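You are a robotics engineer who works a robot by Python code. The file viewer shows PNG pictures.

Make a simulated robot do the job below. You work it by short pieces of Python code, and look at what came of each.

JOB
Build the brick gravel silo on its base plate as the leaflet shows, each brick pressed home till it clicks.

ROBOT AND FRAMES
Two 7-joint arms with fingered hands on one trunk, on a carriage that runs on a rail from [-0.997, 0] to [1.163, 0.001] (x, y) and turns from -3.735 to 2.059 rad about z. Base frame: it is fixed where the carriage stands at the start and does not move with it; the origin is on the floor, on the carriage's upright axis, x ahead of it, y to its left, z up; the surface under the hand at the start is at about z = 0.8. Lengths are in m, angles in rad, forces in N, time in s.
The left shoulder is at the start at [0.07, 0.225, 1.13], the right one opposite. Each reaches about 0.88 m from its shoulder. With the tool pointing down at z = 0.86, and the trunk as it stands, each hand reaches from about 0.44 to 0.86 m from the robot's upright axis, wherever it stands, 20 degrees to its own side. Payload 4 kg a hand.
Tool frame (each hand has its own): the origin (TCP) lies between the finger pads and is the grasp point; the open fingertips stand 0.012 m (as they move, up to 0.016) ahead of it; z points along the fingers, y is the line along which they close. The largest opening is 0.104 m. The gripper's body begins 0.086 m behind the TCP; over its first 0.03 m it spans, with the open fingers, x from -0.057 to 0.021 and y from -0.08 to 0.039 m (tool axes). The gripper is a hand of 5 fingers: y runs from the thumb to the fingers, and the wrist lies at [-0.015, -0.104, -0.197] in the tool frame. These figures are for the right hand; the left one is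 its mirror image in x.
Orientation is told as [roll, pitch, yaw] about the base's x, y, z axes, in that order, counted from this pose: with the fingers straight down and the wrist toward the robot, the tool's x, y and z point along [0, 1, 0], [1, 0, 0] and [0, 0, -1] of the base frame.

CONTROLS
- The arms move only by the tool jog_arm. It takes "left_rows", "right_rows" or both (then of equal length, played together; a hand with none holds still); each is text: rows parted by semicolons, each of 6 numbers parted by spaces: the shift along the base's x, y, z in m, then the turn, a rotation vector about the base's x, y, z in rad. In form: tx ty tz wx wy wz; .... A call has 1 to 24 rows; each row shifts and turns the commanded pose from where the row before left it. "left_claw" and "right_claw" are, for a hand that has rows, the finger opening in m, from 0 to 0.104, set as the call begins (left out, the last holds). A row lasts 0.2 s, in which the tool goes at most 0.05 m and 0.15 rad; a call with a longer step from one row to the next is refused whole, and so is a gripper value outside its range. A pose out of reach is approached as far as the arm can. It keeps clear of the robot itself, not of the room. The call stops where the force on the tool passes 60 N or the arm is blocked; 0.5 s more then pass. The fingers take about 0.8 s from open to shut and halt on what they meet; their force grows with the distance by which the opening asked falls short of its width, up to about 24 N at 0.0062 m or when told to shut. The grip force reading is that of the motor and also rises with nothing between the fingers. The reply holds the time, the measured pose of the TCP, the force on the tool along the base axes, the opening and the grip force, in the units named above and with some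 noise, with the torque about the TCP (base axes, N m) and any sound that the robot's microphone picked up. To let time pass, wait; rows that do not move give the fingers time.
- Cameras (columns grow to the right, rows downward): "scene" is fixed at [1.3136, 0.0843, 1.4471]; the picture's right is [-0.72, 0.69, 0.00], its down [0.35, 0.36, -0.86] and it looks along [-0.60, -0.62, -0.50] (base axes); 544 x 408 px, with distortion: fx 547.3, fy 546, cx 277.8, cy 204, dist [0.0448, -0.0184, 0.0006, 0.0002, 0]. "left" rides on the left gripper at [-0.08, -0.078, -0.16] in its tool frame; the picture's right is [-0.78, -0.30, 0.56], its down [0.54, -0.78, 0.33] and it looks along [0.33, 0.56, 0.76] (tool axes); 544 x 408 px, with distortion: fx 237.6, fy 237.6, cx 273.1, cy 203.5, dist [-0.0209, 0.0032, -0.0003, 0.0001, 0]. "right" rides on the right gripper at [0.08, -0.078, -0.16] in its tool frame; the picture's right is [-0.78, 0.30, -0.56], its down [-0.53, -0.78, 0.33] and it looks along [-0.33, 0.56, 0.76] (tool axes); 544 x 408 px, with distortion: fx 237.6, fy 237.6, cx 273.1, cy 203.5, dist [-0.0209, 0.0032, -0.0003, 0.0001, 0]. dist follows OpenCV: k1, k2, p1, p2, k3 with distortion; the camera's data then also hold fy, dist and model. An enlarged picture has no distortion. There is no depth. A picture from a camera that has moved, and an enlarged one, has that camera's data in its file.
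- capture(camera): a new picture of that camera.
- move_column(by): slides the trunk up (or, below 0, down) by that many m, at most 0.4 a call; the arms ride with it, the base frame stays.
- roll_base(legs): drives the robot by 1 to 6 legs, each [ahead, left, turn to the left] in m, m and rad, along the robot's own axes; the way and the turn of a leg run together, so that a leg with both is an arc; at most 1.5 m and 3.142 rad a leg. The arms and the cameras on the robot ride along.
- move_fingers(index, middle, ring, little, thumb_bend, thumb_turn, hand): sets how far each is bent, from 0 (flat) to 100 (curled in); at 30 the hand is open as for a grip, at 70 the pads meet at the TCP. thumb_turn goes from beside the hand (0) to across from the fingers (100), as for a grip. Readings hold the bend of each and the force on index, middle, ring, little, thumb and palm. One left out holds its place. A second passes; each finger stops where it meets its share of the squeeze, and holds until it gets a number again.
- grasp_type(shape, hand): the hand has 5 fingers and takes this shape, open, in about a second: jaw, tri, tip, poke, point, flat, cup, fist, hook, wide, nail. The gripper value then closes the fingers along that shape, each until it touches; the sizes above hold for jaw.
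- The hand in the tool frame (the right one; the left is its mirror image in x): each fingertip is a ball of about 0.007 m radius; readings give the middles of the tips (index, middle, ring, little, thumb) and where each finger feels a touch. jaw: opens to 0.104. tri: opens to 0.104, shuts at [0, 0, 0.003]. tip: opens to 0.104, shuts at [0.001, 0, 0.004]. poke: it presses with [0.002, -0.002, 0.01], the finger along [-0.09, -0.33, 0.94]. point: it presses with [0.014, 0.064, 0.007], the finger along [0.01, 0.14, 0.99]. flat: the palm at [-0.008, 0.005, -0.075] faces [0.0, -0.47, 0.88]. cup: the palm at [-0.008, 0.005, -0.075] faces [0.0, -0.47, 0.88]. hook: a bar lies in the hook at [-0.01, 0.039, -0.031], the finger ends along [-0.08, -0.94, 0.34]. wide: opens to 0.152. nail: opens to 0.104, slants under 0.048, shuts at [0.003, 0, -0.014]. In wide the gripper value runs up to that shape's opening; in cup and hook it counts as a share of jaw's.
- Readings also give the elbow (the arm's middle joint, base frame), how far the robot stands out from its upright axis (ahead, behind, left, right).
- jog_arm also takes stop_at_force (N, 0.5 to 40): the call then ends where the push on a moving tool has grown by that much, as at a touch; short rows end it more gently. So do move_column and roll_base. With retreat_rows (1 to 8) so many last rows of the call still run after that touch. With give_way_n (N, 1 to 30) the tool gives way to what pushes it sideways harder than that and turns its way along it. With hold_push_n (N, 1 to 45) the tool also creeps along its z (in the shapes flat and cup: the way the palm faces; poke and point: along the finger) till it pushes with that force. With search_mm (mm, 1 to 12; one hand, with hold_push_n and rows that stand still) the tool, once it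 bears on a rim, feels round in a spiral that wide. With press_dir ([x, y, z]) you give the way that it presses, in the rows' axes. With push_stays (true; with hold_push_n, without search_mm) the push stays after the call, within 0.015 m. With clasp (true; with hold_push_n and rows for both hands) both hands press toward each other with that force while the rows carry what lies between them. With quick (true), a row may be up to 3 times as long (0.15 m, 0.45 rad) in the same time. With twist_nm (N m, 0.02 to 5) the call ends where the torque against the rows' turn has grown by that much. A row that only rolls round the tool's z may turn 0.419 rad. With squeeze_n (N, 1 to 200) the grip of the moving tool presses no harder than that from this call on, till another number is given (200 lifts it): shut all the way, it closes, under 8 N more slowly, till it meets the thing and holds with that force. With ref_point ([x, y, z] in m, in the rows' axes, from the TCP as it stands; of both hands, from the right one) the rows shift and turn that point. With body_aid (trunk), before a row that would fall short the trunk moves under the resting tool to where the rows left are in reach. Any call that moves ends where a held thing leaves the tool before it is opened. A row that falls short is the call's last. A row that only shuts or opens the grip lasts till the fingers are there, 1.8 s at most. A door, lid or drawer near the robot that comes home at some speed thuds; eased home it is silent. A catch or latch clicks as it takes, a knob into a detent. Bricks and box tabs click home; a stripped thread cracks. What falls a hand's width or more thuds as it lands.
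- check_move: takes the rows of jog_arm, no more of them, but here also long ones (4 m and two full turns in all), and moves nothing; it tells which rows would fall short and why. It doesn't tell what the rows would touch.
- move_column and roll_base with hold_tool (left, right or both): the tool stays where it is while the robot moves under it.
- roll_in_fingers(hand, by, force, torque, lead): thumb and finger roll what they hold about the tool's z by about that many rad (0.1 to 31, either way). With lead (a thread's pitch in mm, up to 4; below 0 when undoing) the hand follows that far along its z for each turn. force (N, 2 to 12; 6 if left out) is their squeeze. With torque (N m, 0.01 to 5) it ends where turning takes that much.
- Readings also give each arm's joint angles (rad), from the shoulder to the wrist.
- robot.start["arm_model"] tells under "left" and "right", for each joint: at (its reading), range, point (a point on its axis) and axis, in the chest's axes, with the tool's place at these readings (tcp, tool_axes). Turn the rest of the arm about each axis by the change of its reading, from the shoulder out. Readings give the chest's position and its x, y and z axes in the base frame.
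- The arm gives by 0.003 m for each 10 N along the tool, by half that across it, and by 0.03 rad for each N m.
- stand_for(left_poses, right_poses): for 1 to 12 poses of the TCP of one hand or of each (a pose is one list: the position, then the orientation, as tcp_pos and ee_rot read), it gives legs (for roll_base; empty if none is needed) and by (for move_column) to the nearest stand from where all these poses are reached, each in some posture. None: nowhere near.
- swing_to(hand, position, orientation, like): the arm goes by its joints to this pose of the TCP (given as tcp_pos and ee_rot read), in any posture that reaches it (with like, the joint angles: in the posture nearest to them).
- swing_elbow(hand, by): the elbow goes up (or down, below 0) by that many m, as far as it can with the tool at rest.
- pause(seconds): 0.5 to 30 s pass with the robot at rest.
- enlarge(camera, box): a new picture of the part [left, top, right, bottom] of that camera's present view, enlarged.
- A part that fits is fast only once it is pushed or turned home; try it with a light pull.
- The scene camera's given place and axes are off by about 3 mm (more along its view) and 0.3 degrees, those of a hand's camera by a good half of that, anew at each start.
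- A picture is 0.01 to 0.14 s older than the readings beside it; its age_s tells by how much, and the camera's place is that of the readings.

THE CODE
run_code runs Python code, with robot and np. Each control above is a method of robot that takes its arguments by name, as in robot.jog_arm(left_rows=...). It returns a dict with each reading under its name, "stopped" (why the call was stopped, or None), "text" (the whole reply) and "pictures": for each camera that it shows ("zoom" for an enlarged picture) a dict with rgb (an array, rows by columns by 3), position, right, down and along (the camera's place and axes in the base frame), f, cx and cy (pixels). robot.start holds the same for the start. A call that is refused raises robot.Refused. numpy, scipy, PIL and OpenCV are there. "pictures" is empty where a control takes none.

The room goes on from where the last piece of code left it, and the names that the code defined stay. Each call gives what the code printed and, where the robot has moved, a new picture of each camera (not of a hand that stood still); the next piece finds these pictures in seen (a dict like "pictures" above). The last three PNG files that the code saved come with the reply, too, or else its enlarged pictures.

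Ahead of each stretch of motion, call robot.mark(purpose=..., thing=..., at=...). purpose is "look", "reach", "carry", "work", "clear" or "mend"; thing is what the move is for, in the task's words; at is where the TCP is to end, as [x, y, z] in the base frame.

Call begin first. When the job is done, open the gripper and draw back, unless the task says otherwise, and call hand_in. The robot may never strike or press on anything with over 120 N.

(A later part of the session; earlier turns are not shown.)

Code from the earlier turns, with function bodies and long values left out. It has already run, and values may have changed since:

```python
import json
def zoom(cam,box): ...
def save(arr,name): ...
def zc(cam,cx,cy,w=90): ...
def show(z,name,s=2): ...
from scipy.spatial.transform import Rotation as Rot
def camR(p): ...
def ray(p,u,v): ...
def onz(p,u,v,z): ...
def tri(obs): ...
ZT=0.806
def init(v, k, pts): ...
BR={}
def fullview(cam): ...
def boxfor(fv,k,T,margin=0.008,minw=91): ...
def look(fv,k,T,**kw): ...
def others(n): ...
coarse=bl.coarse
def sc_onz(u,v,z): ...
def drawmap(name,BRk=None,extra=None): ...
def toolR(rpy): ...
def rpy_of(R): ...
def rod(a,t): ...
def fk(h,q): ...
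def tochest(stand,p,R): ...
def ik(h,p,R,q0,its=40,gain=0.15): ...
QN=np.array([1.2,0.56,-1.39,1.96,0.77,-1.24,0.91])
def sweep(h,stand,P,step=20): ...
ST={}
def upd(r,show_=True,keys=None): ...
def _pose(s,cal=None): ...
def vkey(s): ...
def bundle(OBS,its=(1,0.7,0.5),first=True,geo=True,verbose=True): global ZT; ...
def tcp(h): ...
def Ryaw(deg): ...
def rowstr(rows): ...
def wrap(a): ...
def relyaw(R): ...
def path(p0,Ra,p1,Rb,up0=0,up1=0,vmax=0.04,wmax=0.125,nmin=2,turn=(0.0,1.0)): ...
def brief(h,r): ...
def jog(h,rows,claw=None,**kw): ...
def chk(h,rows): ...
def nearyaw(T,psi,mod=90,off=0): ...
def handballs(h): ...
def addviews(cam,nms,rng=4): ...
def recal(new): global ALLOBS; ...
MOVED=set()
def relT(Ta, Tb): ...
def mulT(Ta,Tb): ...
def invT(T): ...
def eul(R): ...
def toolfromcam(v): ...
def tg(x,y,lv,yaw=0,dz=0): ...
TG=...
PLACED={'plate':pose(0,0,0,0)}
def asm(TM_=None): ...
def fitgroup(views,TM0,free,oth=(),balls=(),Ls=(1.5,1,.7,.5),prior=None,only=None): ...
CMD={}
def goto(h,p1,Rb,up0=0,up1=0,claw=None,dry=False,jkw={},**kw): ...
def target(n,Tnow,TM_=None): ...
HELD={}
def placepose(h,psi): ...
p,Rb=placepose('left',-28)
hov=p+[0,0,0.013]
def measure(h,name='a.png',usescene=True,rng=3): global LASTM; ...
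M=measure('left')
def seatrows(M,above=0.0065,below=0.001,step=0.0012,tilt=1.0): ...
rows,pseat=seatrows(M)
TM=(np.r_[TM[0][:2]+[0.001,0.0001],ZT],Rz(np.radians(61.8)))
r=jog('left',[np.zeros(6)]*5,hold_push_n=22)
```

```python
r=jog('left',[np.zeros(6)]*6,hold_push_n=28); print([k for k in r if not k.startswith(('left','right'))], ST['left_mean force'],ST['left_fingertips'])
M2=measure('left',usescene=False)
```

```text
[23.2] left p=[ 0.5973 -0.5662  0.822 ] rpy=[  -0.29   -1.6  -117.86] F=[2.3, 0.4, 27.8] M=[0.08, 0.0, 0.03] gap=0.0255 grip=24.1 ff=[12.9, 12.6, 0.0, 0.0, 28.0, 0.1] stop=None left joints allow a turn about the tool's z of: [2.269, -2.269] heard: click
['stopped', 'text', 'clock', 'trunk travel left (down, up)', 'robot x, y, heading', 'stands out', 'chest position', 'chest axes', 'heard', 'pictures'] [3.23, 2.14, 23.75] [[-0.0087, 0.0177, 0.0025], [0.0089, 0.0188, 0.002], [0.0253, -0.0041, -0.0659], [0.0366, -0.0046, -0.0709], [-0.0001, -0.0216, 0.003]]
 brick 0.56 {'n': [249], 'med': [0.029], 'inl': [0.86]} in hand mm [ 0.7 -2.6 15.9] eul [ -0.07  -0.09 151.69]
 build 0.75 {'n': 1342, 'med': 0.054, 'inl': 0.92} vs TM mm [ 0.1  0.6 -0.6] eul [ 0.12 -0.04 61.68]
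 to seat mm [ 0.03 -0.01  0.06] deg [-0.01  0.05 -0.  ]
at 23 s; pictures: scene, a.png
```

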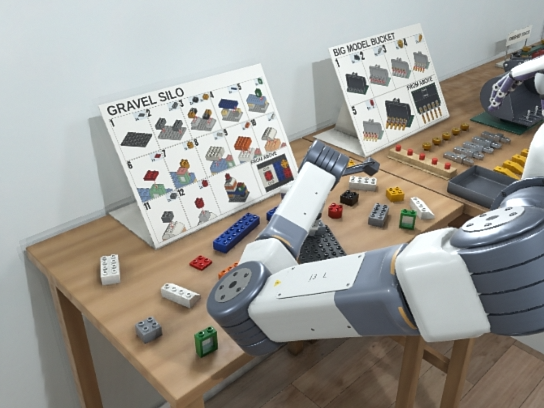

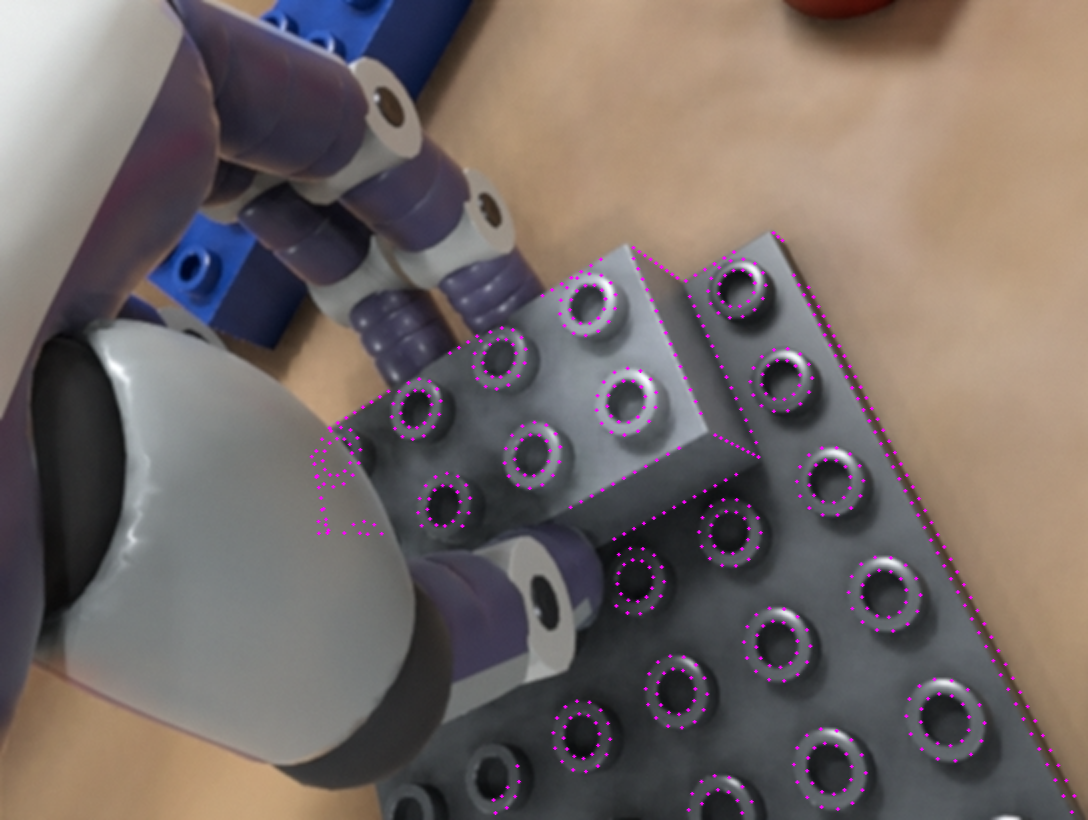

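```python
PLACED['grey1']=TG['grey1']
F=fullview('left'); print(F.state['text'],F.state['taken']); v=M2['views'][0]; print(F.o,v.o,F.R[2],v.R[2])
```

```text
taken 
[ 0.5679 -0.4572  0.9803] [ 0.5679 -0.4572  0.9803] [ 0.02172995 -0.66290358 -0.74838937] [ 0.02172995 -0.66290358 -0.74838937]
at 23 s; pictures: none, as the robot has not moved
```

```python
r=jog('left',[np.r_[0,0,0.002,0,0,0]]); print(ST['left_fingertips'])
```

```text
[23.8] left p=[ 0.5969 -0.5665  0.8221] rpy=[  -0.17   -2.18 -117.8 ] F=[1.2, -2.1, 23.3] M=[0.07, -0.02, 0.05] gap=0.0254 grip=24.0 ff=[13.8, 13.5, 0.1, 0.1, 26.9, 0.0] stop=None left joints allow a turn about the tool's z of: [2.269, -2.269]
[[-0.0087, 0.0177, 0.0025], [0.009, 0.0193, 0.003], [0.0253, -0.0041, -0.0659], [0.0366, -0.0046, -0.0709], [0.0007, -0.022, 0.0031]]
at 24 s; pictures: scene
```

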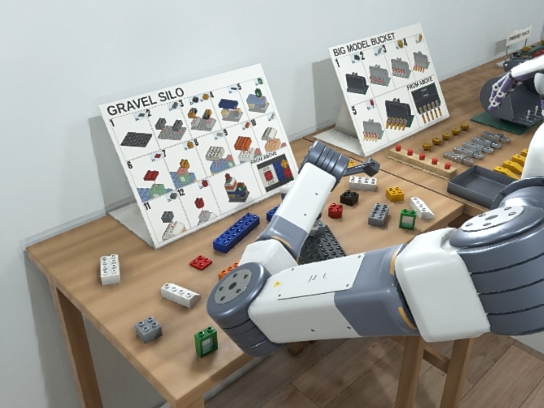

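```python
def release(h,claw,p1,Rb,up0=0.07,up1=0.03,rise=0.012,wait=1,**kw):
    p,R=tcp(h); F=max(0,ST[h+'_wrist_force'][2])
    Rc=RC.get(h,R)
    rows=[np.r_[0,0,max(0,F-1.5)/2400,0,0,0]]+[np.zeros(6)]*wait+[np.r_[0,0,rise,0,0,0]]
    p0=p+[0,0,rise+F*0.00006]
    more,Pk=path(p0,Rc,np.array(p1,float),Rb,up0,up1,**{'turn':(0.2,0.95),**kw}); rows+=more
    r=jog(h,rows[:24],claw)
    if len(rows)>24 and not r['stopped']: r=jog(h,rows[24:])
    CMD[h]=None; HELD[h]=None
    print('   off by mm',((tcp(h)[0]-p1)*1e3).round(1),'deg',np.degrees(Rot.from_matrix(tcp(h)[1]@Rb.T).as_rotvec()).round(2))
    return r
RC={'left':toolR(np.radians([-0.11,-0.52,-117.9]))}
k,T=BR['yellow1']; yw=nearyaw(T,-42); hov=T[0]+[0,0,0.085]
robot.mark(purpose='clear',thing='grey 2x4 brick',at=hov.round(3).tolist())
r=release('left',0.048,hov,Ryaw(yw))
def checkbuild(cam='scene',name='b.png',free=(0,1,5),update=True):
    global TM
    F=fullview(cam); top=max(T[0][2]+dims(BR[j][0])[2] for j,T in PLACED.items())
    pts=np.array([[sx*.07,sy*.054,0] for sx in(1,-1) for sy in(1,-1)]+[[sx*.07,sy*.036,top+.008] for sx in(1,-1) for sy in(1,-1)])@TM[1].T+TM[0]
    uv=F.proj(pts); lo=np.maximum(uv.min(0),0);hi=np.minimum(uv.max(0),[544,408]); w=min(544,max(91,hi[0]-lo[0],(hi[1]-lo[1])*4/3)); c=(lo+hi)/2
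    x0=np.clip(c[0]-w/2,0,544-w);y0=np.clip(c[1]-w*.375,0,408-w*.75); va=View(zoom(cam,[x0,y0,x0+w,y0+w*.75]),cam)
    bs=handballs('left')+handballs('right')
    cnt={j:visible(va,BR[j][0],mulT(TM,PLACED[j]),[it for jj,it in zip(PLACED,asm()) if jj!=j],bs).sum() for j in PLACED}; j=max(cnt,key=cnt.get)
    Tj=mulT(TM,PLACED[j]); Tc,s=coarse(va,BR[j][0],Tj,4,[it for jj,it in zip(PLACED,asm()) if jj!=j],bs)
    o,_=va.pose(); d=Tc[0]-o; Pz=o+d*(Tj[0][2]-o[2])/d[2]
    Ta,info=fitgroup([va],(TM[0]+Pz-Tj[0],TM[1]),free,(),bs)
    print(' build from',cam,round(s,2),info,'shift mm',((Ta[0]-TM[0])*1e3).round(2),'yaw',eul(Ta[1]))
    save(overlay(va,asm(Ta),balls=bs),name)
    if update and s>0.35 and info['inl']>0.6: TM=(np.r_[Ta[0][:2],ZT],Rz(yawof(Ta[1])))
    return va
va=checkbuild('left')
```

```text
[26.9] left p=[ 0.8102 -0.4296  0.8774] rpy=[   0.     -0.4  -131.44] F=[0.1, 0.0, -0.3] M=[-0.02, -0.02, -0.04] gap=0.0487 grip=0.0 ff=[0.0, 0.1, 0.1, 0.0, 0.0, 0.0] stop=None left joints allow a turn about the tool's z of: [3.665, -2.094]
   off by mm [ 1.6  0.8 -7.9] deg [-0.3   0.27  0.25]
 build from left 0.63 {'n': 1631, 'med': 0.13, 'inl': 0.72} shift mm [-0.06 -0.68  0.  ] yaw [ 0.    0.   61.65]
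at 27 s; pictures: scene, left, b.png
```

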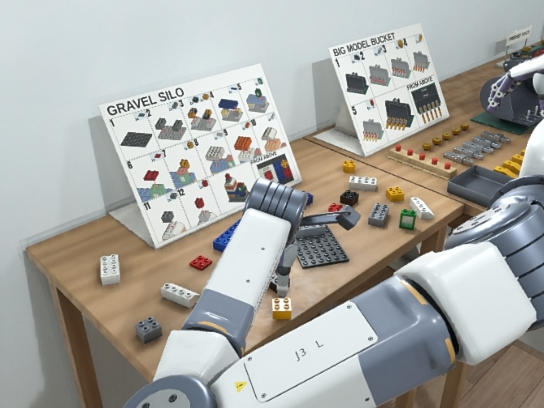

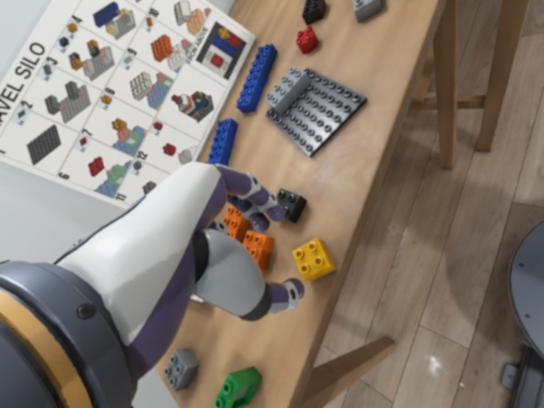

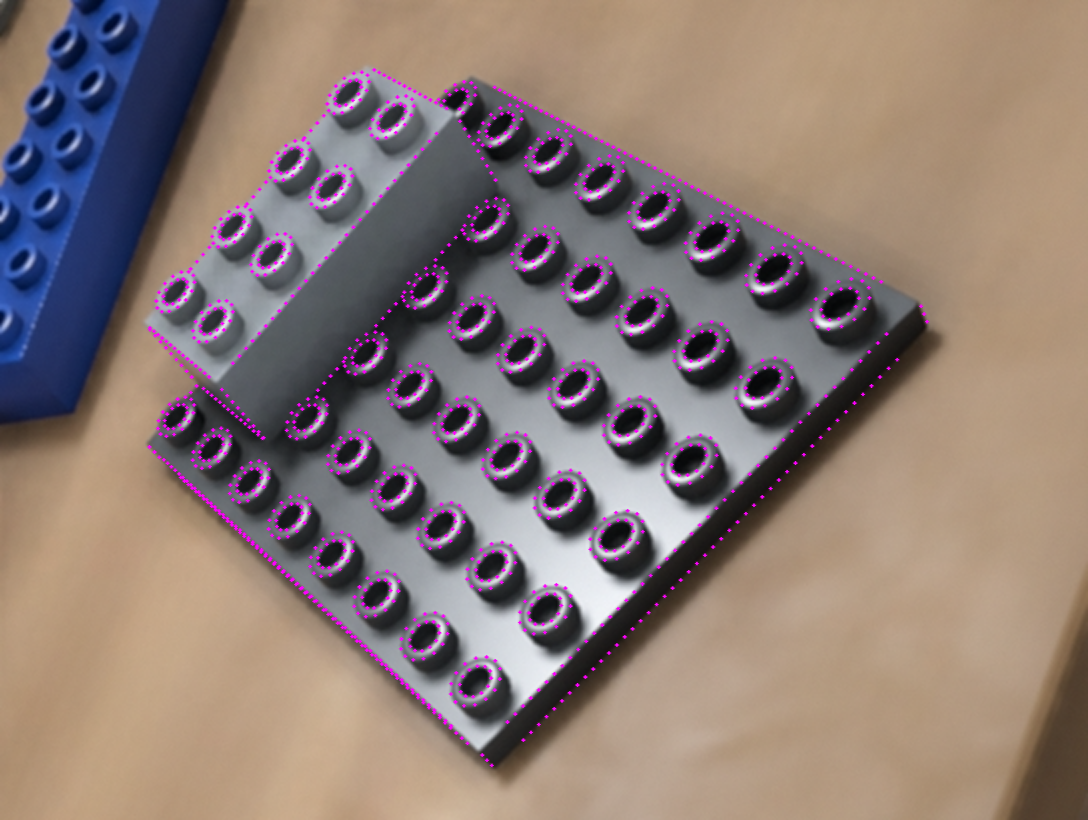

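```python
import re
def cmdpose(h,n=8):
    """the commanded pose, read from check_move's fingertip places (moves nothing)"""
    tips=np.array(ST[h+'_fingertips']); acc=[]
    for i in range(n):
        d=np.ones(3)*(i/n-0.5+0.5/n)*1e-3
        t=chk(h,[np.r_[d,0,0,0]]); m=re.search(r'base frame\): (\[\[.*\]\])',t); acc.append(np.array(json.loads(m.group(1)))-d)
    W=np.mean(acc,0); Rr=Rot.align_vectors(W-W.mean(0),tips-tips.mean(0))[0].as_matrix()
    return W.mean(0)-Rr@tips.mean(0),Rr
pc,Rc=cmdpose('left'); print(pc,np.degrees(rpy_of(Rc)),tcp('left')[0],np.degrees(ST['left_ee_rot']))
def standnow(): return (ST['chest position'][0],ST['robot x, y, heading'][2],ST['chest position'][2])
k,T=BR['grey2']; yw=nearyaw(T,114); hov=T[0]+[0,0,0.085]; print(yw)
q=QN.copy()
for a in np.linspace(-60,yw,6):
    pp,RR=tochest(standnow(),hov,Ryaw(a)); q,err,mg,pt=ik('right',pp,RR,q,40)
print(q.round(2),err,mg)
q0=np.array(ST['right_joint angles']); sx,hd,sz=standnow()
for s in np.linspace(0,1,9):
    pp,RR,J,pt=fk('right',q0+(q-q0)*s); print((Rz(hd)@pp+[sx,0,sz]).round(3),'elbow',(Rz(hd)@pt[3]+[sx,0,sz]).round(2),'wrist',(Rz(hd)@pt[5]+[sx,0,sz]).round(2),np.degrees(rpy_of(Rz(hd)@RR)).round(0))
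Pk=goto('right',hov,Ryaw(yw),up1=0.06,dry=True)
qlike=q
```

```text
[ 0.81004355 -0.43070015  0.87773843] [   0.44650129   -0.418021   -131.84216393] [ 0.8102 -0.4296  0.8774] [   0.           -0.40107046 -131.4365182 ]
23.997606686732667
[ 1.2   0.88 -1.18  1.59  1.96 -1.51 -1.31] 3.170014956926199e-16 0.4993110913062426
[ 0.184 -0.358  1.017] elbow [0.16 0.05 1.32] wrist [ 0.17 -0.25  1.21] [ -0.   0. -89.]
[ 0.187 -0.372  0.989] elbow [0.13 0.03 1.28] wrist [ 0.15 -0.28  1.19] [  1.   2. -80.]
[ 0.199 -0.389  0.96 ] elbow [ 0.1  -0.    1.23] wrist [ 0.14 -0.31  1.16] [  3.   3. -69.]
[ 0.222 -0.41   0.934] elbow [ 0.08 -0.04  1.18] wrist [ 0.14 -0.35  1.14] [  5.   4. -56.]
[ 0.253 -0.432  0.911] elbow [ 0.08 -0.09  1.14] wrist [ 0.16 -0.39  1.11] [  6.   3. -42.]
[ 0.293 -0.453  0.895] elbow [ 0.08 -0.14  1.1 ] wrist [ 0.19 -0.44  1.09] [  5.   2. -27.]
[ 0.338 -0.473  0.885] elbow [ 0.1  -0.19  1.08] wrist [ 0.23 -0.48  1.08] [  4.   1. -11.]
[ 0.388 -0.49   0.882] elbow [ 0.13 -0.25  1.06] wrist [ 0.29 -0.52  1.08] [2. 0. 6.]
[ 0.441 -0.502  0.885] elbow [ 0.17 -0.3   1.05] wrist [ 0.35 -0.56  1.08] [ 0. -0. 24.]
19 every row is in reach
right fingertips at the last pose, as now bent (base frame): [[0.492, -0.473, 0.882], [0.5, -0.488, 0.881], [0.507, -0.504, 0.885], [0.511, -0.518, 0.904], [0.388, -0.526, 0.883]]
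at 27 s; pictures: scene
```

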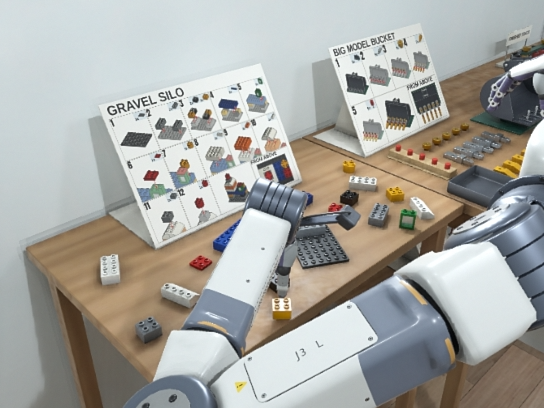

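```python
robot.mark(purpose='reach',thing='grey 2x4 brick',at=hov.round(3).tolist())
r=upd(robot.grasp_type(shape='tri',hand='right')); brief('right',r)
r=goto('right',hov,Ryaw(yw),up1=0.06,claw=0.08); print(ST['right_fingertips'],ST['right_joint angles'],ST['right_elbow'])
new=addviews('right',['grey2','win2','rround','black2','slope2','yellow2','blue2','black1'])+addviews('left',['yellow1','black1','win1','grey22','blue2','rround'])
recal(new)
```

```text
[27.8] right p=[ 0.1836 -0.3563  1.0176] rpy=[ -0.06  -0.06 -89.27] F=[-0.8, 0.0, 0.2] M=[-0.02, 0.01, 0.0] gap=0.1019 grip=0.0 ff=[0.0, 0.0, 0.0, 0.0, 0.1, 0.0] stop=None
[32.2] right p=[ 0.4418 -0.5016  0.8845] rpy=[ 0.   -0.06 23.66] F=[0.9, 0.6, -0.7] M=[-0.01, 0.0, -0.03] gap=0.0788 grip=0.0 ff=[0.0, 0.0, 0.0, 0.0, 0.0, 0.1] stop=None right joints allow a turn about the tool's z of: [1.222, -0.349]
   off by mm [ 0.4  0.7 -0.8] deg [ 0.02 -0.05 -0.33]
[[0.0091, 0.0471, 0.0044], [-0.0092, 0.0471, 0.0036], [-0.025, -0.0071, -0.056], [-0.0365, -0.0083, -0.0632], [0.0001, -0.0474, 0.0029]] [-1.164, 2.374, 0.799, 1.583, 2.618, -1.075, -1.695] [0.1931, -0.3132, 1.2186]
right grey2 0.68 [-0.9  1.5 -0.9] 0.2 {'n': [373], 'med': [0.149], 'inl': [0.67]}
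right win2 0.58 [-0.9  2.3 -1. ] -0.3 {'n': [175], 'med': [0.122], 'inl': [0.76]}
right rround 0.03 [-0.8 -3.9 -0.3] 0.0 {'n': 0, 'rms': 9, 'inl': 0}
right black2 0.73 [-0.9  0.5 -0.9] -0.0 {'n': [125], 'med': [0.096], 'inl': [0.84]}
right slope2 0.74 [-1.6  1.9 -1.7] 0.0 {'n': [184], 'med': [0.225], 'inl': [0.43]}
right yellow2 0.73 [-1.7  0.9 -1.7] 0.2 {'n': [219], 'med': [0.157], 'inl': [0.62]}
right blue2 0.41 [-0.5  0.7 -0.4] 0.2 {'n': [265], 'med': [0.114], 'inl': [0.57]}
right black1 0.7 [ 0.3  2.3 -0.1] 0.1 {'n': [179], 'med': [0.094], 'inl': [0.91]}
left yellow1 0.75 [-0.   0.2 -0.1] 0.1 {'n': [219], 'med': [0.028], 'inl': [0.97]}
left black1 0.76 [ 0.2  0.  -0.2] 0.0 {'n': [133], 'med': [0.076], 'inl': [0.92]}
left win1 0.69 [ 0.4  0.2 -0.3] 0.1 {'n': [143], 'med': [0.048], 'inl': [0.95]}
left grey22 0.69 [ 0.3  0.2 -0.3] 0.1 {'n': [195], 'med': [0.064], 'inl': [0.92]}
left blue2 0.68 [ 0.4 -0.1  0.1] 0.1 {'n': [596], 'med': [0.127], 'inl': [0.9]}
left rround 0.68 [0.7 0.  0.2] 0.1 {'n': [142], 'med': [0.116], 'inl': [0.74]}
0.8005 {'H': 18.98, 'PH': 6.13, 'ro': 4.61, 'ri': 2.92, 'sh': 4.2, 'gap': 0.28, 'lip': 6.89}
sd [0.72 1.25 0.92 0.3  0.65 0.39 0.81 0.52 1.09 0.72 0.66 0.77 0.81 0.54 1.1  0.66 0.66 0.74] 1.41
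scene [-0.37  0.83  5.37  6.72  0.12  4.64]
right [-0.01  0.44 -0.03 -1.28  2.71  2.23]
left [ 1.07 -2.94 -1.19  2.41  1.58  0.08]
left* [-0.15  0.49 -0.06  0.95  0.78 -0.69]
left* [-0.01 -0.28 -0.46  0.23  0.47  0.67]
left* [-0.13 -0.11  0.06 -0.8  -0.38 -0.53]
left* [ 0.32 -0.18  0.45 -0.12 -0.7   0.57]
right* [-0.31 -0.33 -0.59 -0.93  1.38 -1.15]
right* [-0.14 -0.02 -0.53 -0.06  0.07  1.51]
right* [ 0.45  0.36  1.12  0.84 -1.15 -0.11]
at 32 s; pictures: scene, right, 178_zoom.png, 179_zoom.png, 180_zoom.png
```

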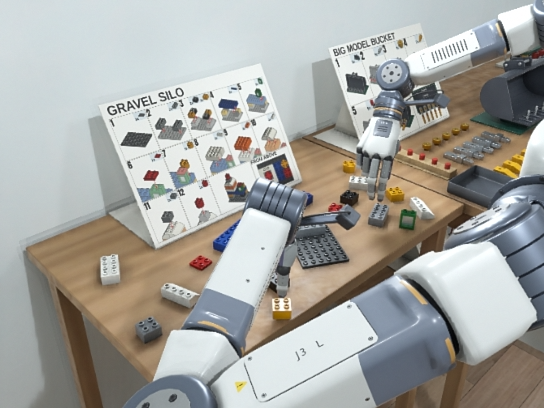

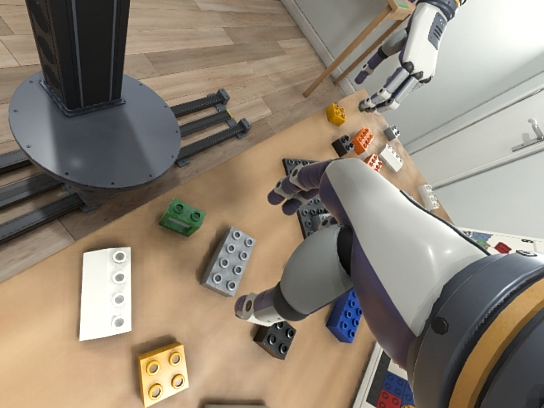

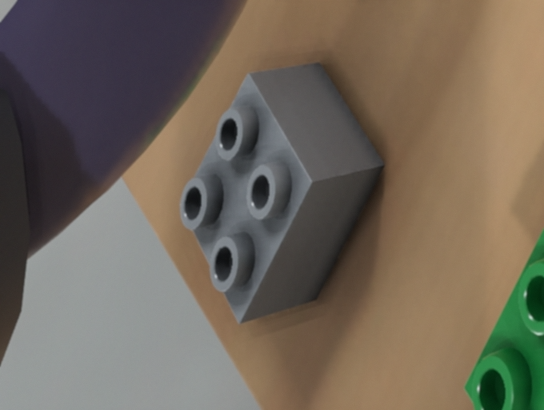

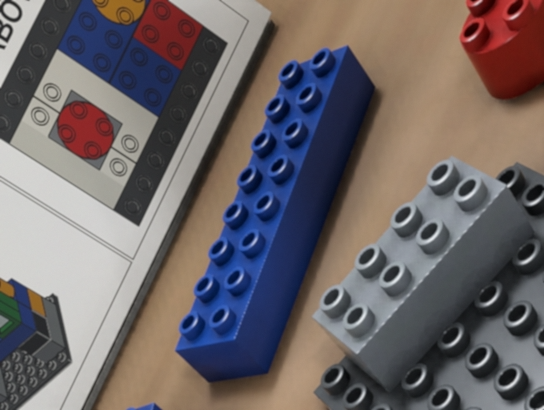

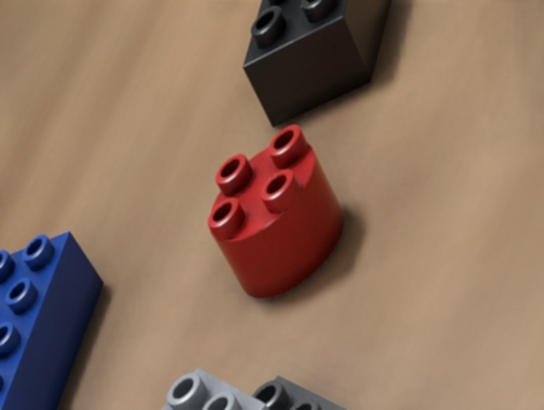

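```python
k,T=BR['grey2']; g=T[0]+[0,0,0.0185]; p0,Ra=tcp('right')
Tt=mulT(TM,TG['grey2']); pt_=Tt[0]+[0,0,0.0185]
rows=[np.r_[g-p0,0,0,0],np.r_[0,0,0.07,0,0,0],np.r_[pt_-g,0,0,np.radians(-52)],np.r_[0,0,-0.085,0,0,0]]
print(chk('right',rows))
def simswing(h,q0,q1):
    sx,hd,sz=standnow()
    for s in np.linspace(0,1,9):
        pp,RR,J,pt=fk(h,q0+(q1-q0)*s); print((Rz(hd)@pp+[sx,0,sz]).round(3),'elbow',(Rz(hd)@pt[3]+[sx,0,sz]).round(2),'wrist',(Rz(hd)@pt[5]+[sx,0,sz]).round(2),np.degrees(rpy_of(Rz(hd)@RR)).round(0))
q0=np.array(ST['right_joint angles']); simswing('right',q0,qlike)
q=q0.copy()
for s in np.linspace(0,1,6):
    pp,RR=tochest(standnow(),g+(pt_-g)*s,Ryaw(24-52*s)); q,err,mg,pt=ik('right',pp,RR,q,40); print(q.round(2),round(err,4),pt[3].round(2))
```

```text
right hand would fall short: row 1, 3, 4 (row 1: joint 1, 5 at its end (1 is at the shoulder); short by 0.009 m and 0.0 rad; another posture of the arm reaches the last pose; with body_aid the robot looks for a place from which the rows are in reach)
right fingertips at the last pose, as now bent (base frame): [[0.69, -0.496, 0.806], [0.682, -0.512, 0.806], [0.626, -0.501, 0.865], [0.62, -0.511, 0.872], [0.602, -0.46, 0.807]]
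[ 0.442 -0.503  0.884] elbow [ 0.19 -0.32  1.22] wrist [ 0.35 -0.56  1.08] [ 0.  0. 24.]
[ 0.31  -0.508  0.927] elbow [ 0.15 -0.24  1.25] wrist [ 0.24 -0.53  1.14] [-2.  8. 11.]
[ 0.214 -0.478  0.946] elbow [ 0.11 -0.17  1.24] wrist [ 0.14 -0.48  1.16] [-3.  9. -1.]
[ 0.167 -0.442  0.932] elbow [ 0.09 -0.12  1.21] wrist [ 0.08 -0.43  1.14] [-3.  5. -9.]
[ 0.171 -0.422  0.897] elbow [ 0.08 -0.1   1.15] wrist [ 0.06 -0.41  1.09] [ -0.  -1. -12.]
[ 0.217 -0.428  0.863] elbow [ 0.08 -0.11  1.09] wrist [ 0.09 -0.43  1.05] [ 2. -7. -9.]
[ 0.29  -0.452  0.848] elbow [ 0.1  -0.16  1.04] wrist [ 0.15 -0.47  1.02] [  3. -10.  -1.]
[ 0.371 -0.48   0.857] elbow [ 0.13 -0.23  1.03] wrist [ 0.25 -0.52  1.04] [ 1. -8. 11.]
[ 0.441 -0.502  0.885] elbow [ 0.17 -0.3   1.05] wrist [ 0.35 -0.56  1.08] [ 0. -0. 24.]
[-1.15  2.52  0.53  1.57  2.86 -0.9  -1.95] 0.0079 [ 0.33 -0.42  0.1 ]
[-1.15  2.53  0.57  1.66  2.86 -0.71 -1.75] 0.0049 [ 0.34 -0.41  0.1 ]
[-1.15  2.57  0.59  1.75  2.86 -0.51 -1.55] 0.0021 [ 0.34 -0.4   0.1 ]
[-1.15  2.57  0.66  1.87  2.56 -0.31 -1.06] 0.0122 [ 0.34 -0.4   0.1 ]
[-1.15  2.57  0.72  1.98  1.79 -0.22 -0.12] 0.0304 [ 0.34 -0.4   0.11]
[-1.15  2.57  0.78  2.06  1.11 -0.29  0.73] 0.0559 [ 0.34 -0.4   0.11]
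at 32 s; pictures: scene
```

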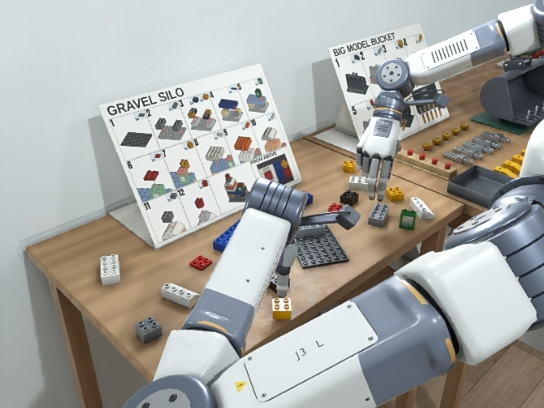

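```python
pa=np.array([0.33,-0.47,0.96]); pb=T[0]+[0,0,0.13]
robot.mark(purpose='mend',thing='arm posture for the grey 2x4 brick',at=pb.round(3).tolist())
r=goto('right',pa,Ryaw(10),up0=0.04); print(ST['right_joint angles'])
q=qlike.copy(); pp,RR=tochest(standnow(),pb,Ryaw(yw)); q,err,mg,pt=ik('right',pp,RR,q,40)
simswing('right',np.array(ST['right_joint angles']),q)
try:
    r=upd(robot.swing_to(hand='right',position=pb.tolist(),orientation=[0,0,float(np.radians(yw))],like=q.tolist())); brief('right',r); print(ST['right_joint angles'],ST['right_elbow'])
except robot.Refused as e: print('refused',e)
CMD['right']=None
```

```text
[33.9] right p=[ 0.3302 -0.4721  0.9589] rpy=[ 0.    0.   10.03] F=[-0.1, 0.6, 0.1] M=[-0.01, -0.02, 0.0] gap=0.0788 grip=0.1 ff=[0.1, 0.1, 0.1, 0.1, 0.0, 0.0] stop=None right joints allow a turn about the tool's z of: [1.396, -2.094]
   off by mm [ 0.2 -2.1 -1.1] deg [0.   0.   0.03]
[-0.855, 2.035, 0.691, 1.679, 2.519, -1.236, -1.525]
[ 0.33  -0.471  0.959] elbow [ 0.12 -0.21  1.23] wrist [ 0.23 -0.5   1.16] [ 0.  0. 10.]
[ 0.259 -0.455  0.967] elbow [ 0.1  -0.16  1.22] wrist [ 0.16 -0.47  1.17] [-1.  1.  1.]
[ 0.218 -0.435  0.958] elbow [ 0.08 -0.12  1.19] wrist [ 0.11 -0.43  1.15] [-1. -1. -6.]
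[ 0.211 -0.423  0.935] elbow [ 0.08 -0.1   1.14] wrist [ 0.09 -0.42  1.12] [ 0. -6. -9.]
[ 0.234 -0.427  0.91 ] elbow [ 0.08 -0.11  1.09] wrist [ 0.1  -0.43  1.09] [  2. -10.  -8.]
[ 0.28  -0.442  0.895] elbow [ 0.09 -0.14  1.06] wrist [ 0.13 -0.46  1.06] [  2. -13.  -3.]
[ 0.337 -0.464  0.894] elbow [ 0.11 -0.19  1.04] wrist [ 0.19 -0.5   1.06] [  2. -13.   5.]
[ 0.394 -0.485  0.907] elbow [ 0.14 -0.25  1.05] wrist [ 0.27 -0.54  1.08] [ 1. -9. 14.]
[ 0.441 -0.502  0.93 ] elbow [ 0.17 -0.3   1.08] wrist [ 0.35 -0.56  1.13] [ 0.  0. 24.]
[38.5] right p=[ 0.4408 -0.5018  0.9303] rpy=[ 0.11  0.   24.06] F=[0.4, 0.0, 0.0] M=[0.0, 0.01, -0.01] gap=0.0788 grip=0.0 ff=[0.1, 0.1, 0.0, 0.0, 0.0, 0.1] stop=None
[1.262, 0.873, -1.136, 1.592, 1.998, -1.581, -1.253] [0.1726, -0.2966, 1.0686]
at 39 s; pictures: scene, right
```

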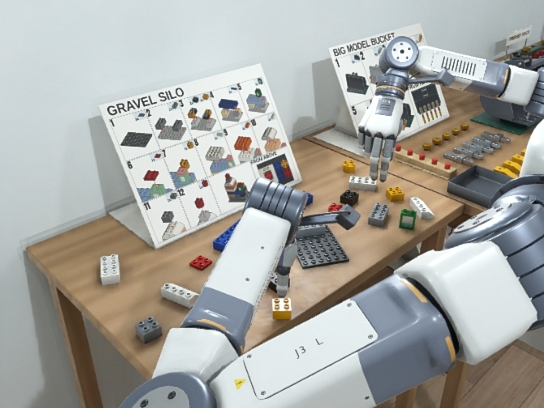

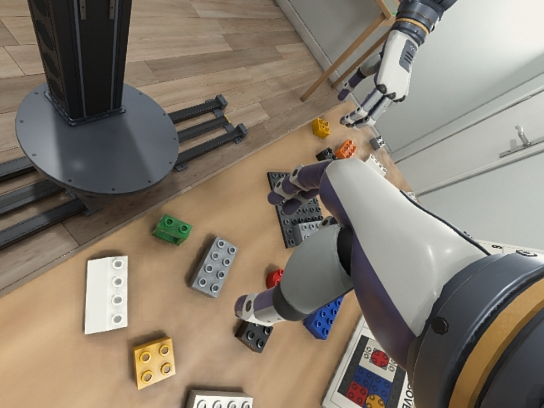

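```python
def sync(h):
    pc,Rc=cmdpose(h,4); p,R=tcp(h); tips=np.array(ST[h+'_fingertips']).mean(0)
    pc=pc+Rc@tips-R@tips; CMD[h]=(pc,R); return pc
def pick(h,n,psi,dz=0.0185,off=(0,0),mod=90,claw=None,squeeze=None,close=0.0):
    k,T=BR[n]; Rb=Ryaw(nearyaw(T,psi,mod)); g=T[0]+[0,0,dz]+Rb@np.r_[off,0]
    if CMD.get(h) is None: sync(h)
    robot.mark(purpose='reach',thing=NAME[n],at=g.round(3).tolist())
    r=goto(h,g,Rb,up1=0.03,vmax=0.03,claw=claw)
    if r['stopped'] or abs(np.array(ST[h+'_wrist_force'])).max()>4: print('TOUCHED on the way down'); return False
    r=jog(h,[np.zeros(6)],claw=close,**({'squeeze_n':squeeze} if squeeze else {})); print('   tips',ST[h+'_fingertips'],'touch',ST.get(h+'_touch'))
    MOVED.add(n); return inhand(h,n,T)
def inhand(h,n,T):
    k=BR[n][0]; F=fullview(h); v=look(F,k,T); bs=handballs(h)
    T1,s=coarse(v,k,T,3,(),bs); T1,info=fit([v],k,T1,free=range(6),balls=bs,Ls=(1,.7,.5,.4),prior=[1,1,1,3,3,3])
    HELD[h]=(n,relT(tcp(h),T1)); print('   in hand',round(s,2),info,(HELD[h][1][0]*1e3).round(1),'moved',((T1[0]-T[0])*1e3).round(1),eul(T1[1]),'was',eul(T[1])[2])
    save(overlay(v,[(k,T1)],balls=bs),'c.png'); return True
def carry(h,psi,above=0.013,side=(0,0),up0=0.11,up1=0.07,dry=False,turn=(0.15,0.85)):
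    n=HELD[h][0]; p,Rb=placepose(h,psi); hov=p+[0,0,above]+TM[1]@np.r_[side,0]
    if dry: return goto(h,hov,Rb,up0=up0,up1=up1,turn=turn,dry=True)
    robot.mark(purpose='carry',thing=NAME[n],at=p.round(3).tolist())
    r=goto(h,hov,Rb,up0=up0,up1=up1,turn=turn); print('   q',ST[h+'_joint angles'],'elbow',ST[h+'_elbow']); return r
NAME={'grey1':'grey 2x4 brick','grey2':'grey 2x4 brick','yellow1':'yellow 2x2 brick','yellow2':'yellow 2x2 brick','black1':'black 2x2 brick','black2':'black 2x2 brick',
'blue1':'blue 2x8 brick','blue2':'blue 2x8 brick','win1':'green window brick','win2':'green window brick','redplate':'red 2x2 plate','yround':'yellow round brick',
'white1':'white 2x4 brick','white2':'white 2x4 brick','orange1':'orange 2x4 brick','orange2':'orange 2x4 brick','slope1':'white slope brick','slope2':'white slope brick','grey22':'grey 2x2 brick','rround':'red round brick'}
if pick('right','grey2',114):
    carry('right',62,up0=0.12); M=measure('right')
```

```text
[40.1] right p=[ 0.4399 -0.5016  0.8191] rpy=[ 0.23 -0.11 24.06] F=[-0.3, -0.2, 0.2] M=[0.01, 0.02, -0.01] gap=0.0788 grip=0.0 ff=[0.1, 0.0, 0.1, 0.1, 0.1, 0.0] stop=None right joints allow a turn about the tool's z of: [3.84, -1.92]
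   off by mm [-0.8  0.7  0.1] deg [ 0.26 -0.01  0.03]
[41.5] right p=[ 0.4398 -0.5016  0.8194] rpy=[ 0.11 -0.11 24.06] F=[0.1, 0.2, 0.5] M=[-0.01, 0.03, -0.02] gap=0.0564 grip=23.3 ff=[10.1, 8.4, 0.0, 0.0, 18.5, 0.0] stop=None right joints allow a turn about the tool's z of: [3.84, -1.92]
   tips [[0.0089, 0.0362, 0.0044], [-0.0088, 0.0359, 0.0038], [-0.0246, -0.0073, -0.0577], [-0.0358, -0.0081, -0.064], [0.0004, -0.0367, 0.0025]] touch [[0.0094, 0.0312, 0.0034], [-0.0094, 0.0314, 0.0039], None, None, [-0.0001, -0.0324, 0.002]]
   in hand 0.56 {'n': [305], 'med': [0.045], 'inl': [0.97]} [-0.5  0.6 16.9] moved [-0.1  0.5  2. ] [   1.15    0.12 -155.35] was -155.96
[44.4] right p=[ 0.6434 -0.4811  0.8376] rpy=[  0.     0.17 -29.16] F=[0.0, 0.6, 0.0] M=[-0.02, 0.01, -0.02] gap=0.0524 grip=23.5 ff=[12.1, 11.5, 0.1, 0.1, 23.7, 0.0] stop=None right joints allow a turn about the tool's z of: [2.618, -3.142]
   off by mm [-0.6 -0.5  1. ] deg [ 0.08  0.15 -0.22]
   q [1.161, 0.611, -1.379, 1.953, 1.072, -1.025, 0.29] elbow [0.2449, -0.3429, 1.0162]
 brick 0.7 {'n': [306], 'med': [0.035], 'inl': [0.98]} in hand mm [ 0.2  0.2 18.5] eul [  1.22  -0.07 151.53]
 build 0.35 {'n': 853, 'med': 0.088, 'inl': 0.8} vs TM mm [-1.1  0.3  0.5] eul [ 0.12  0.05 61.61]
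 to seat mm [ -0.35   0.01 -12.01] deg [ 1.05 -0.51  0.08]
 scene 0.65 {'n': [292], 'med': [0.061], 'inl': [0.92]} {'n': 663, 'med': 0.1, 'inl': 0.75} TM shift [-0.96  0.13  0.  ] -0.08 disagreement mm [-0.1   0.03  0.08]
at 44 s; pictures: scene, right, c.png, a.png, b.png
```

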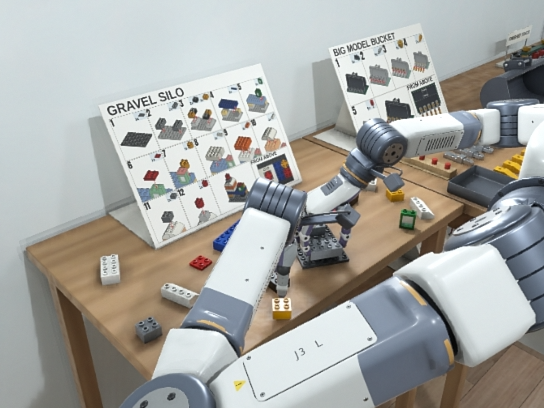

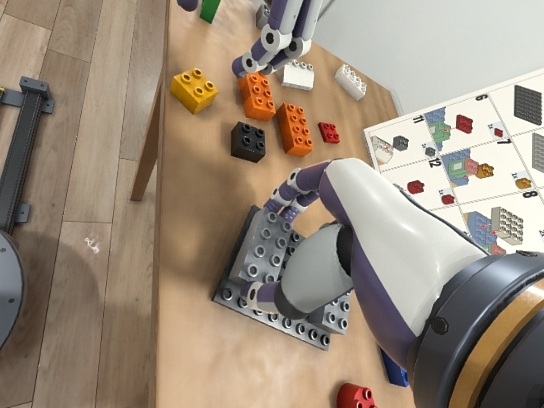

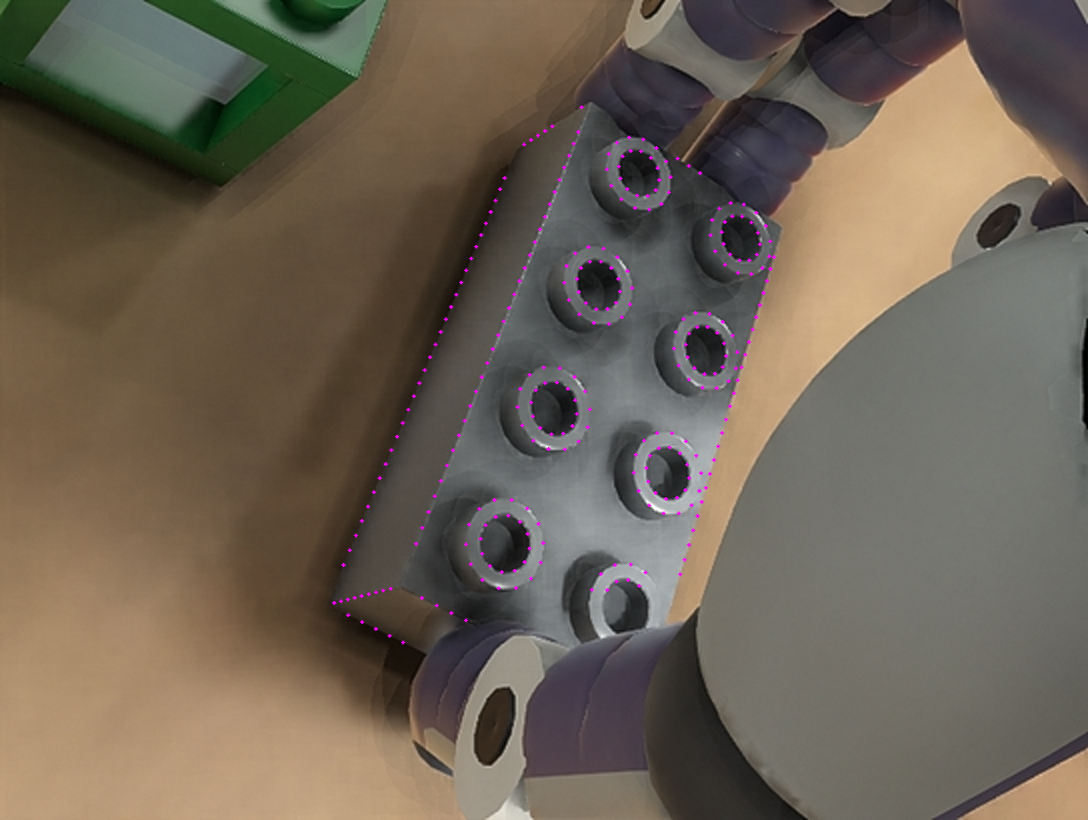

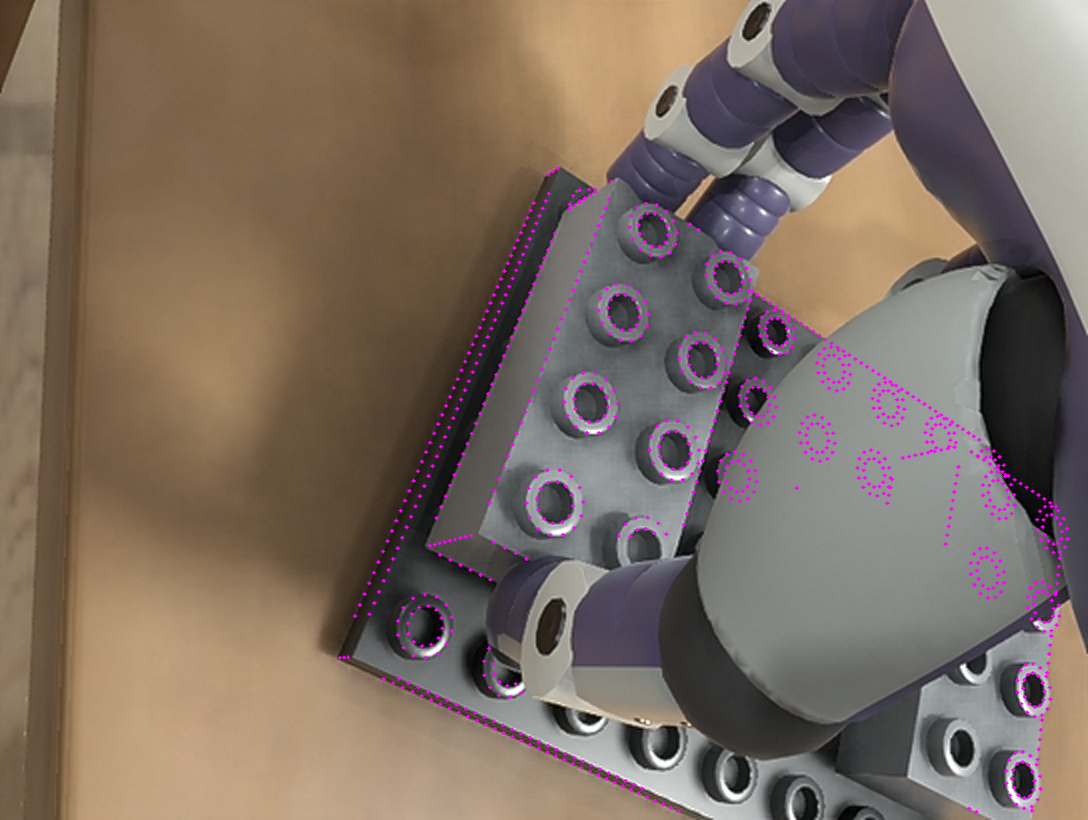

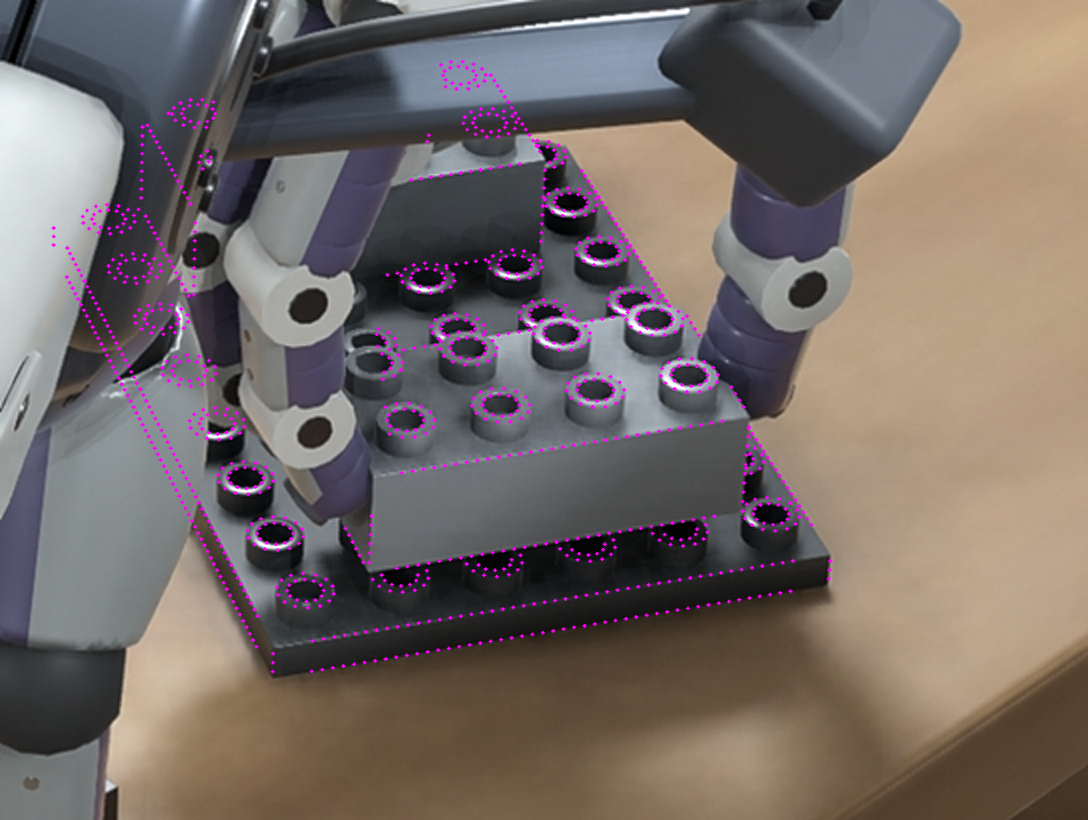

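```python
_hb=handballs
def handballs(h):
    out=_hb(h); p,R=tcp(h); m=1 if h=='right' else -1
    for c,r in (([0.004*m,-0.042,-0.075],0.021),([0.003*m,-0.04,-0.095],0.022),([0,-0.02,-0.11],0.025),([0,0.01,-0.09],0.025),([-0.02*m,0.0,-0.09],0.03)): out.append((p+R@np.array(c),r))
    return out
def seat(M,force=4,**kw):
    h=M['h']; n=HELD[h][0]; rows,pseat=seatrows(M,**kw)
    robot.mark(purpose='work',thing=NAME[n],at=pseat.round(3).tolist())
    Rc=(CMD.get(h) or tcp(h))[1]; RC[h]=Rot.from_rotvec(np.sum(rows,0)[3:]).as_matrix()@Rc
    HELD[h]=(n,relT(tcp(h),M['Tb']))
    r=jog(h,rows,stop_at_force=force); CMD[h]=None
    return measure(h,usescene=False)
def found(M): return np.linalg.norm(M['d'][:2])<0.00045 and M['d'][2]>-0.0041 and abs(M['w'][2])<0.015
def press(h,F,n=8):
    global TM
    r=jog(h,[np.zeros(6)]*n,hold_push_n=F); heard=r.get('heard'); print('   heard',heard,'tips',ST[h+'_fingertips'])
    M=measure(h,usescene=False); return heard,M
M2=seat(M)
if found(M2): heard,M3=press('right',26)
```

```text
[46.6] right p=[ 0.6434 -0.4808  0.8297] rpy=[  0.74  -0.11 -29.16] F=[-1.2, -0.2, 0.6] M=[0.01, 0.02, -0.03] gap=0.0524 grip=23.7 ff=[12.5, 11.5, 0.0, 0.0, 24.0, 0.0] stop=stopped in row 8 (right hand): the force on the tool changed by as much as was asked; the commanded pose now lies on the row's line, as far along as the tool got right joints allow a turn about the tool's z of: [2.618, -3.142] stopped in row 8 (right hand): the force on the tool changed by as much as was asked; the commanded pose now lies on the row's line, as far along as the tool got
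 brick 0.69 {'n': [293], 'med': [0.033], 'inl': [0.95]} in hand mm [-1.1  0.3 19.4] eul [  0.27   0.18 151.58]
 build 0.52 {'n': 500, 'med': 0.068, 'inl': 0.88} vs TM mm [-1.  -0.4  0.1] eul [ 0.05  0.02 61.58]
 to seat mm [ 0.09 -0.02 -3.47] deg [ 0.33  0.08 -0.01]
[48.3] right p=[ 0.645  -0.4818  0.8244] rpy=[  0.92  -0.52 -28.93] F=[-2.8, -0.4, 24.9] M=[0.05, 0.1, 0.06] gap=0.0524 grip=23.9 ff=[11.4, 11.3, 0.0, 0.0, 25.7, 0.0] stop=None right joints allow a turn about the tool's z of: [2.618, -3.142] heard: click
   heard click tips [[0.0094, 0.0339, 0.0037], [-0.0096, 0.0352, 0.0039], [-0.0248, -0.0037, -0.0656], [-0.0373, -0.0064, -0.0704], [0.0002, -0.0379, 0.0029]]
 brick 0.68 {'n': [290], 'med': [0.039], 'inl': [0.97]} in hand mm [-1.6 -1.5 17.7] eul [  0.17   0.02 151.59]
 build 0.57 {'n': 524, 'med': 0.085, 'inl': 0.89} vs TM mm [-1.2 -0.8  0.1] eul [ 0.12 -0.13 61.56]
 to seat mm [0.03 0.13 0.32] deg [ 0.34 -0.02 -0.03]
at 48 s; pictures: scene, right, a.png
```

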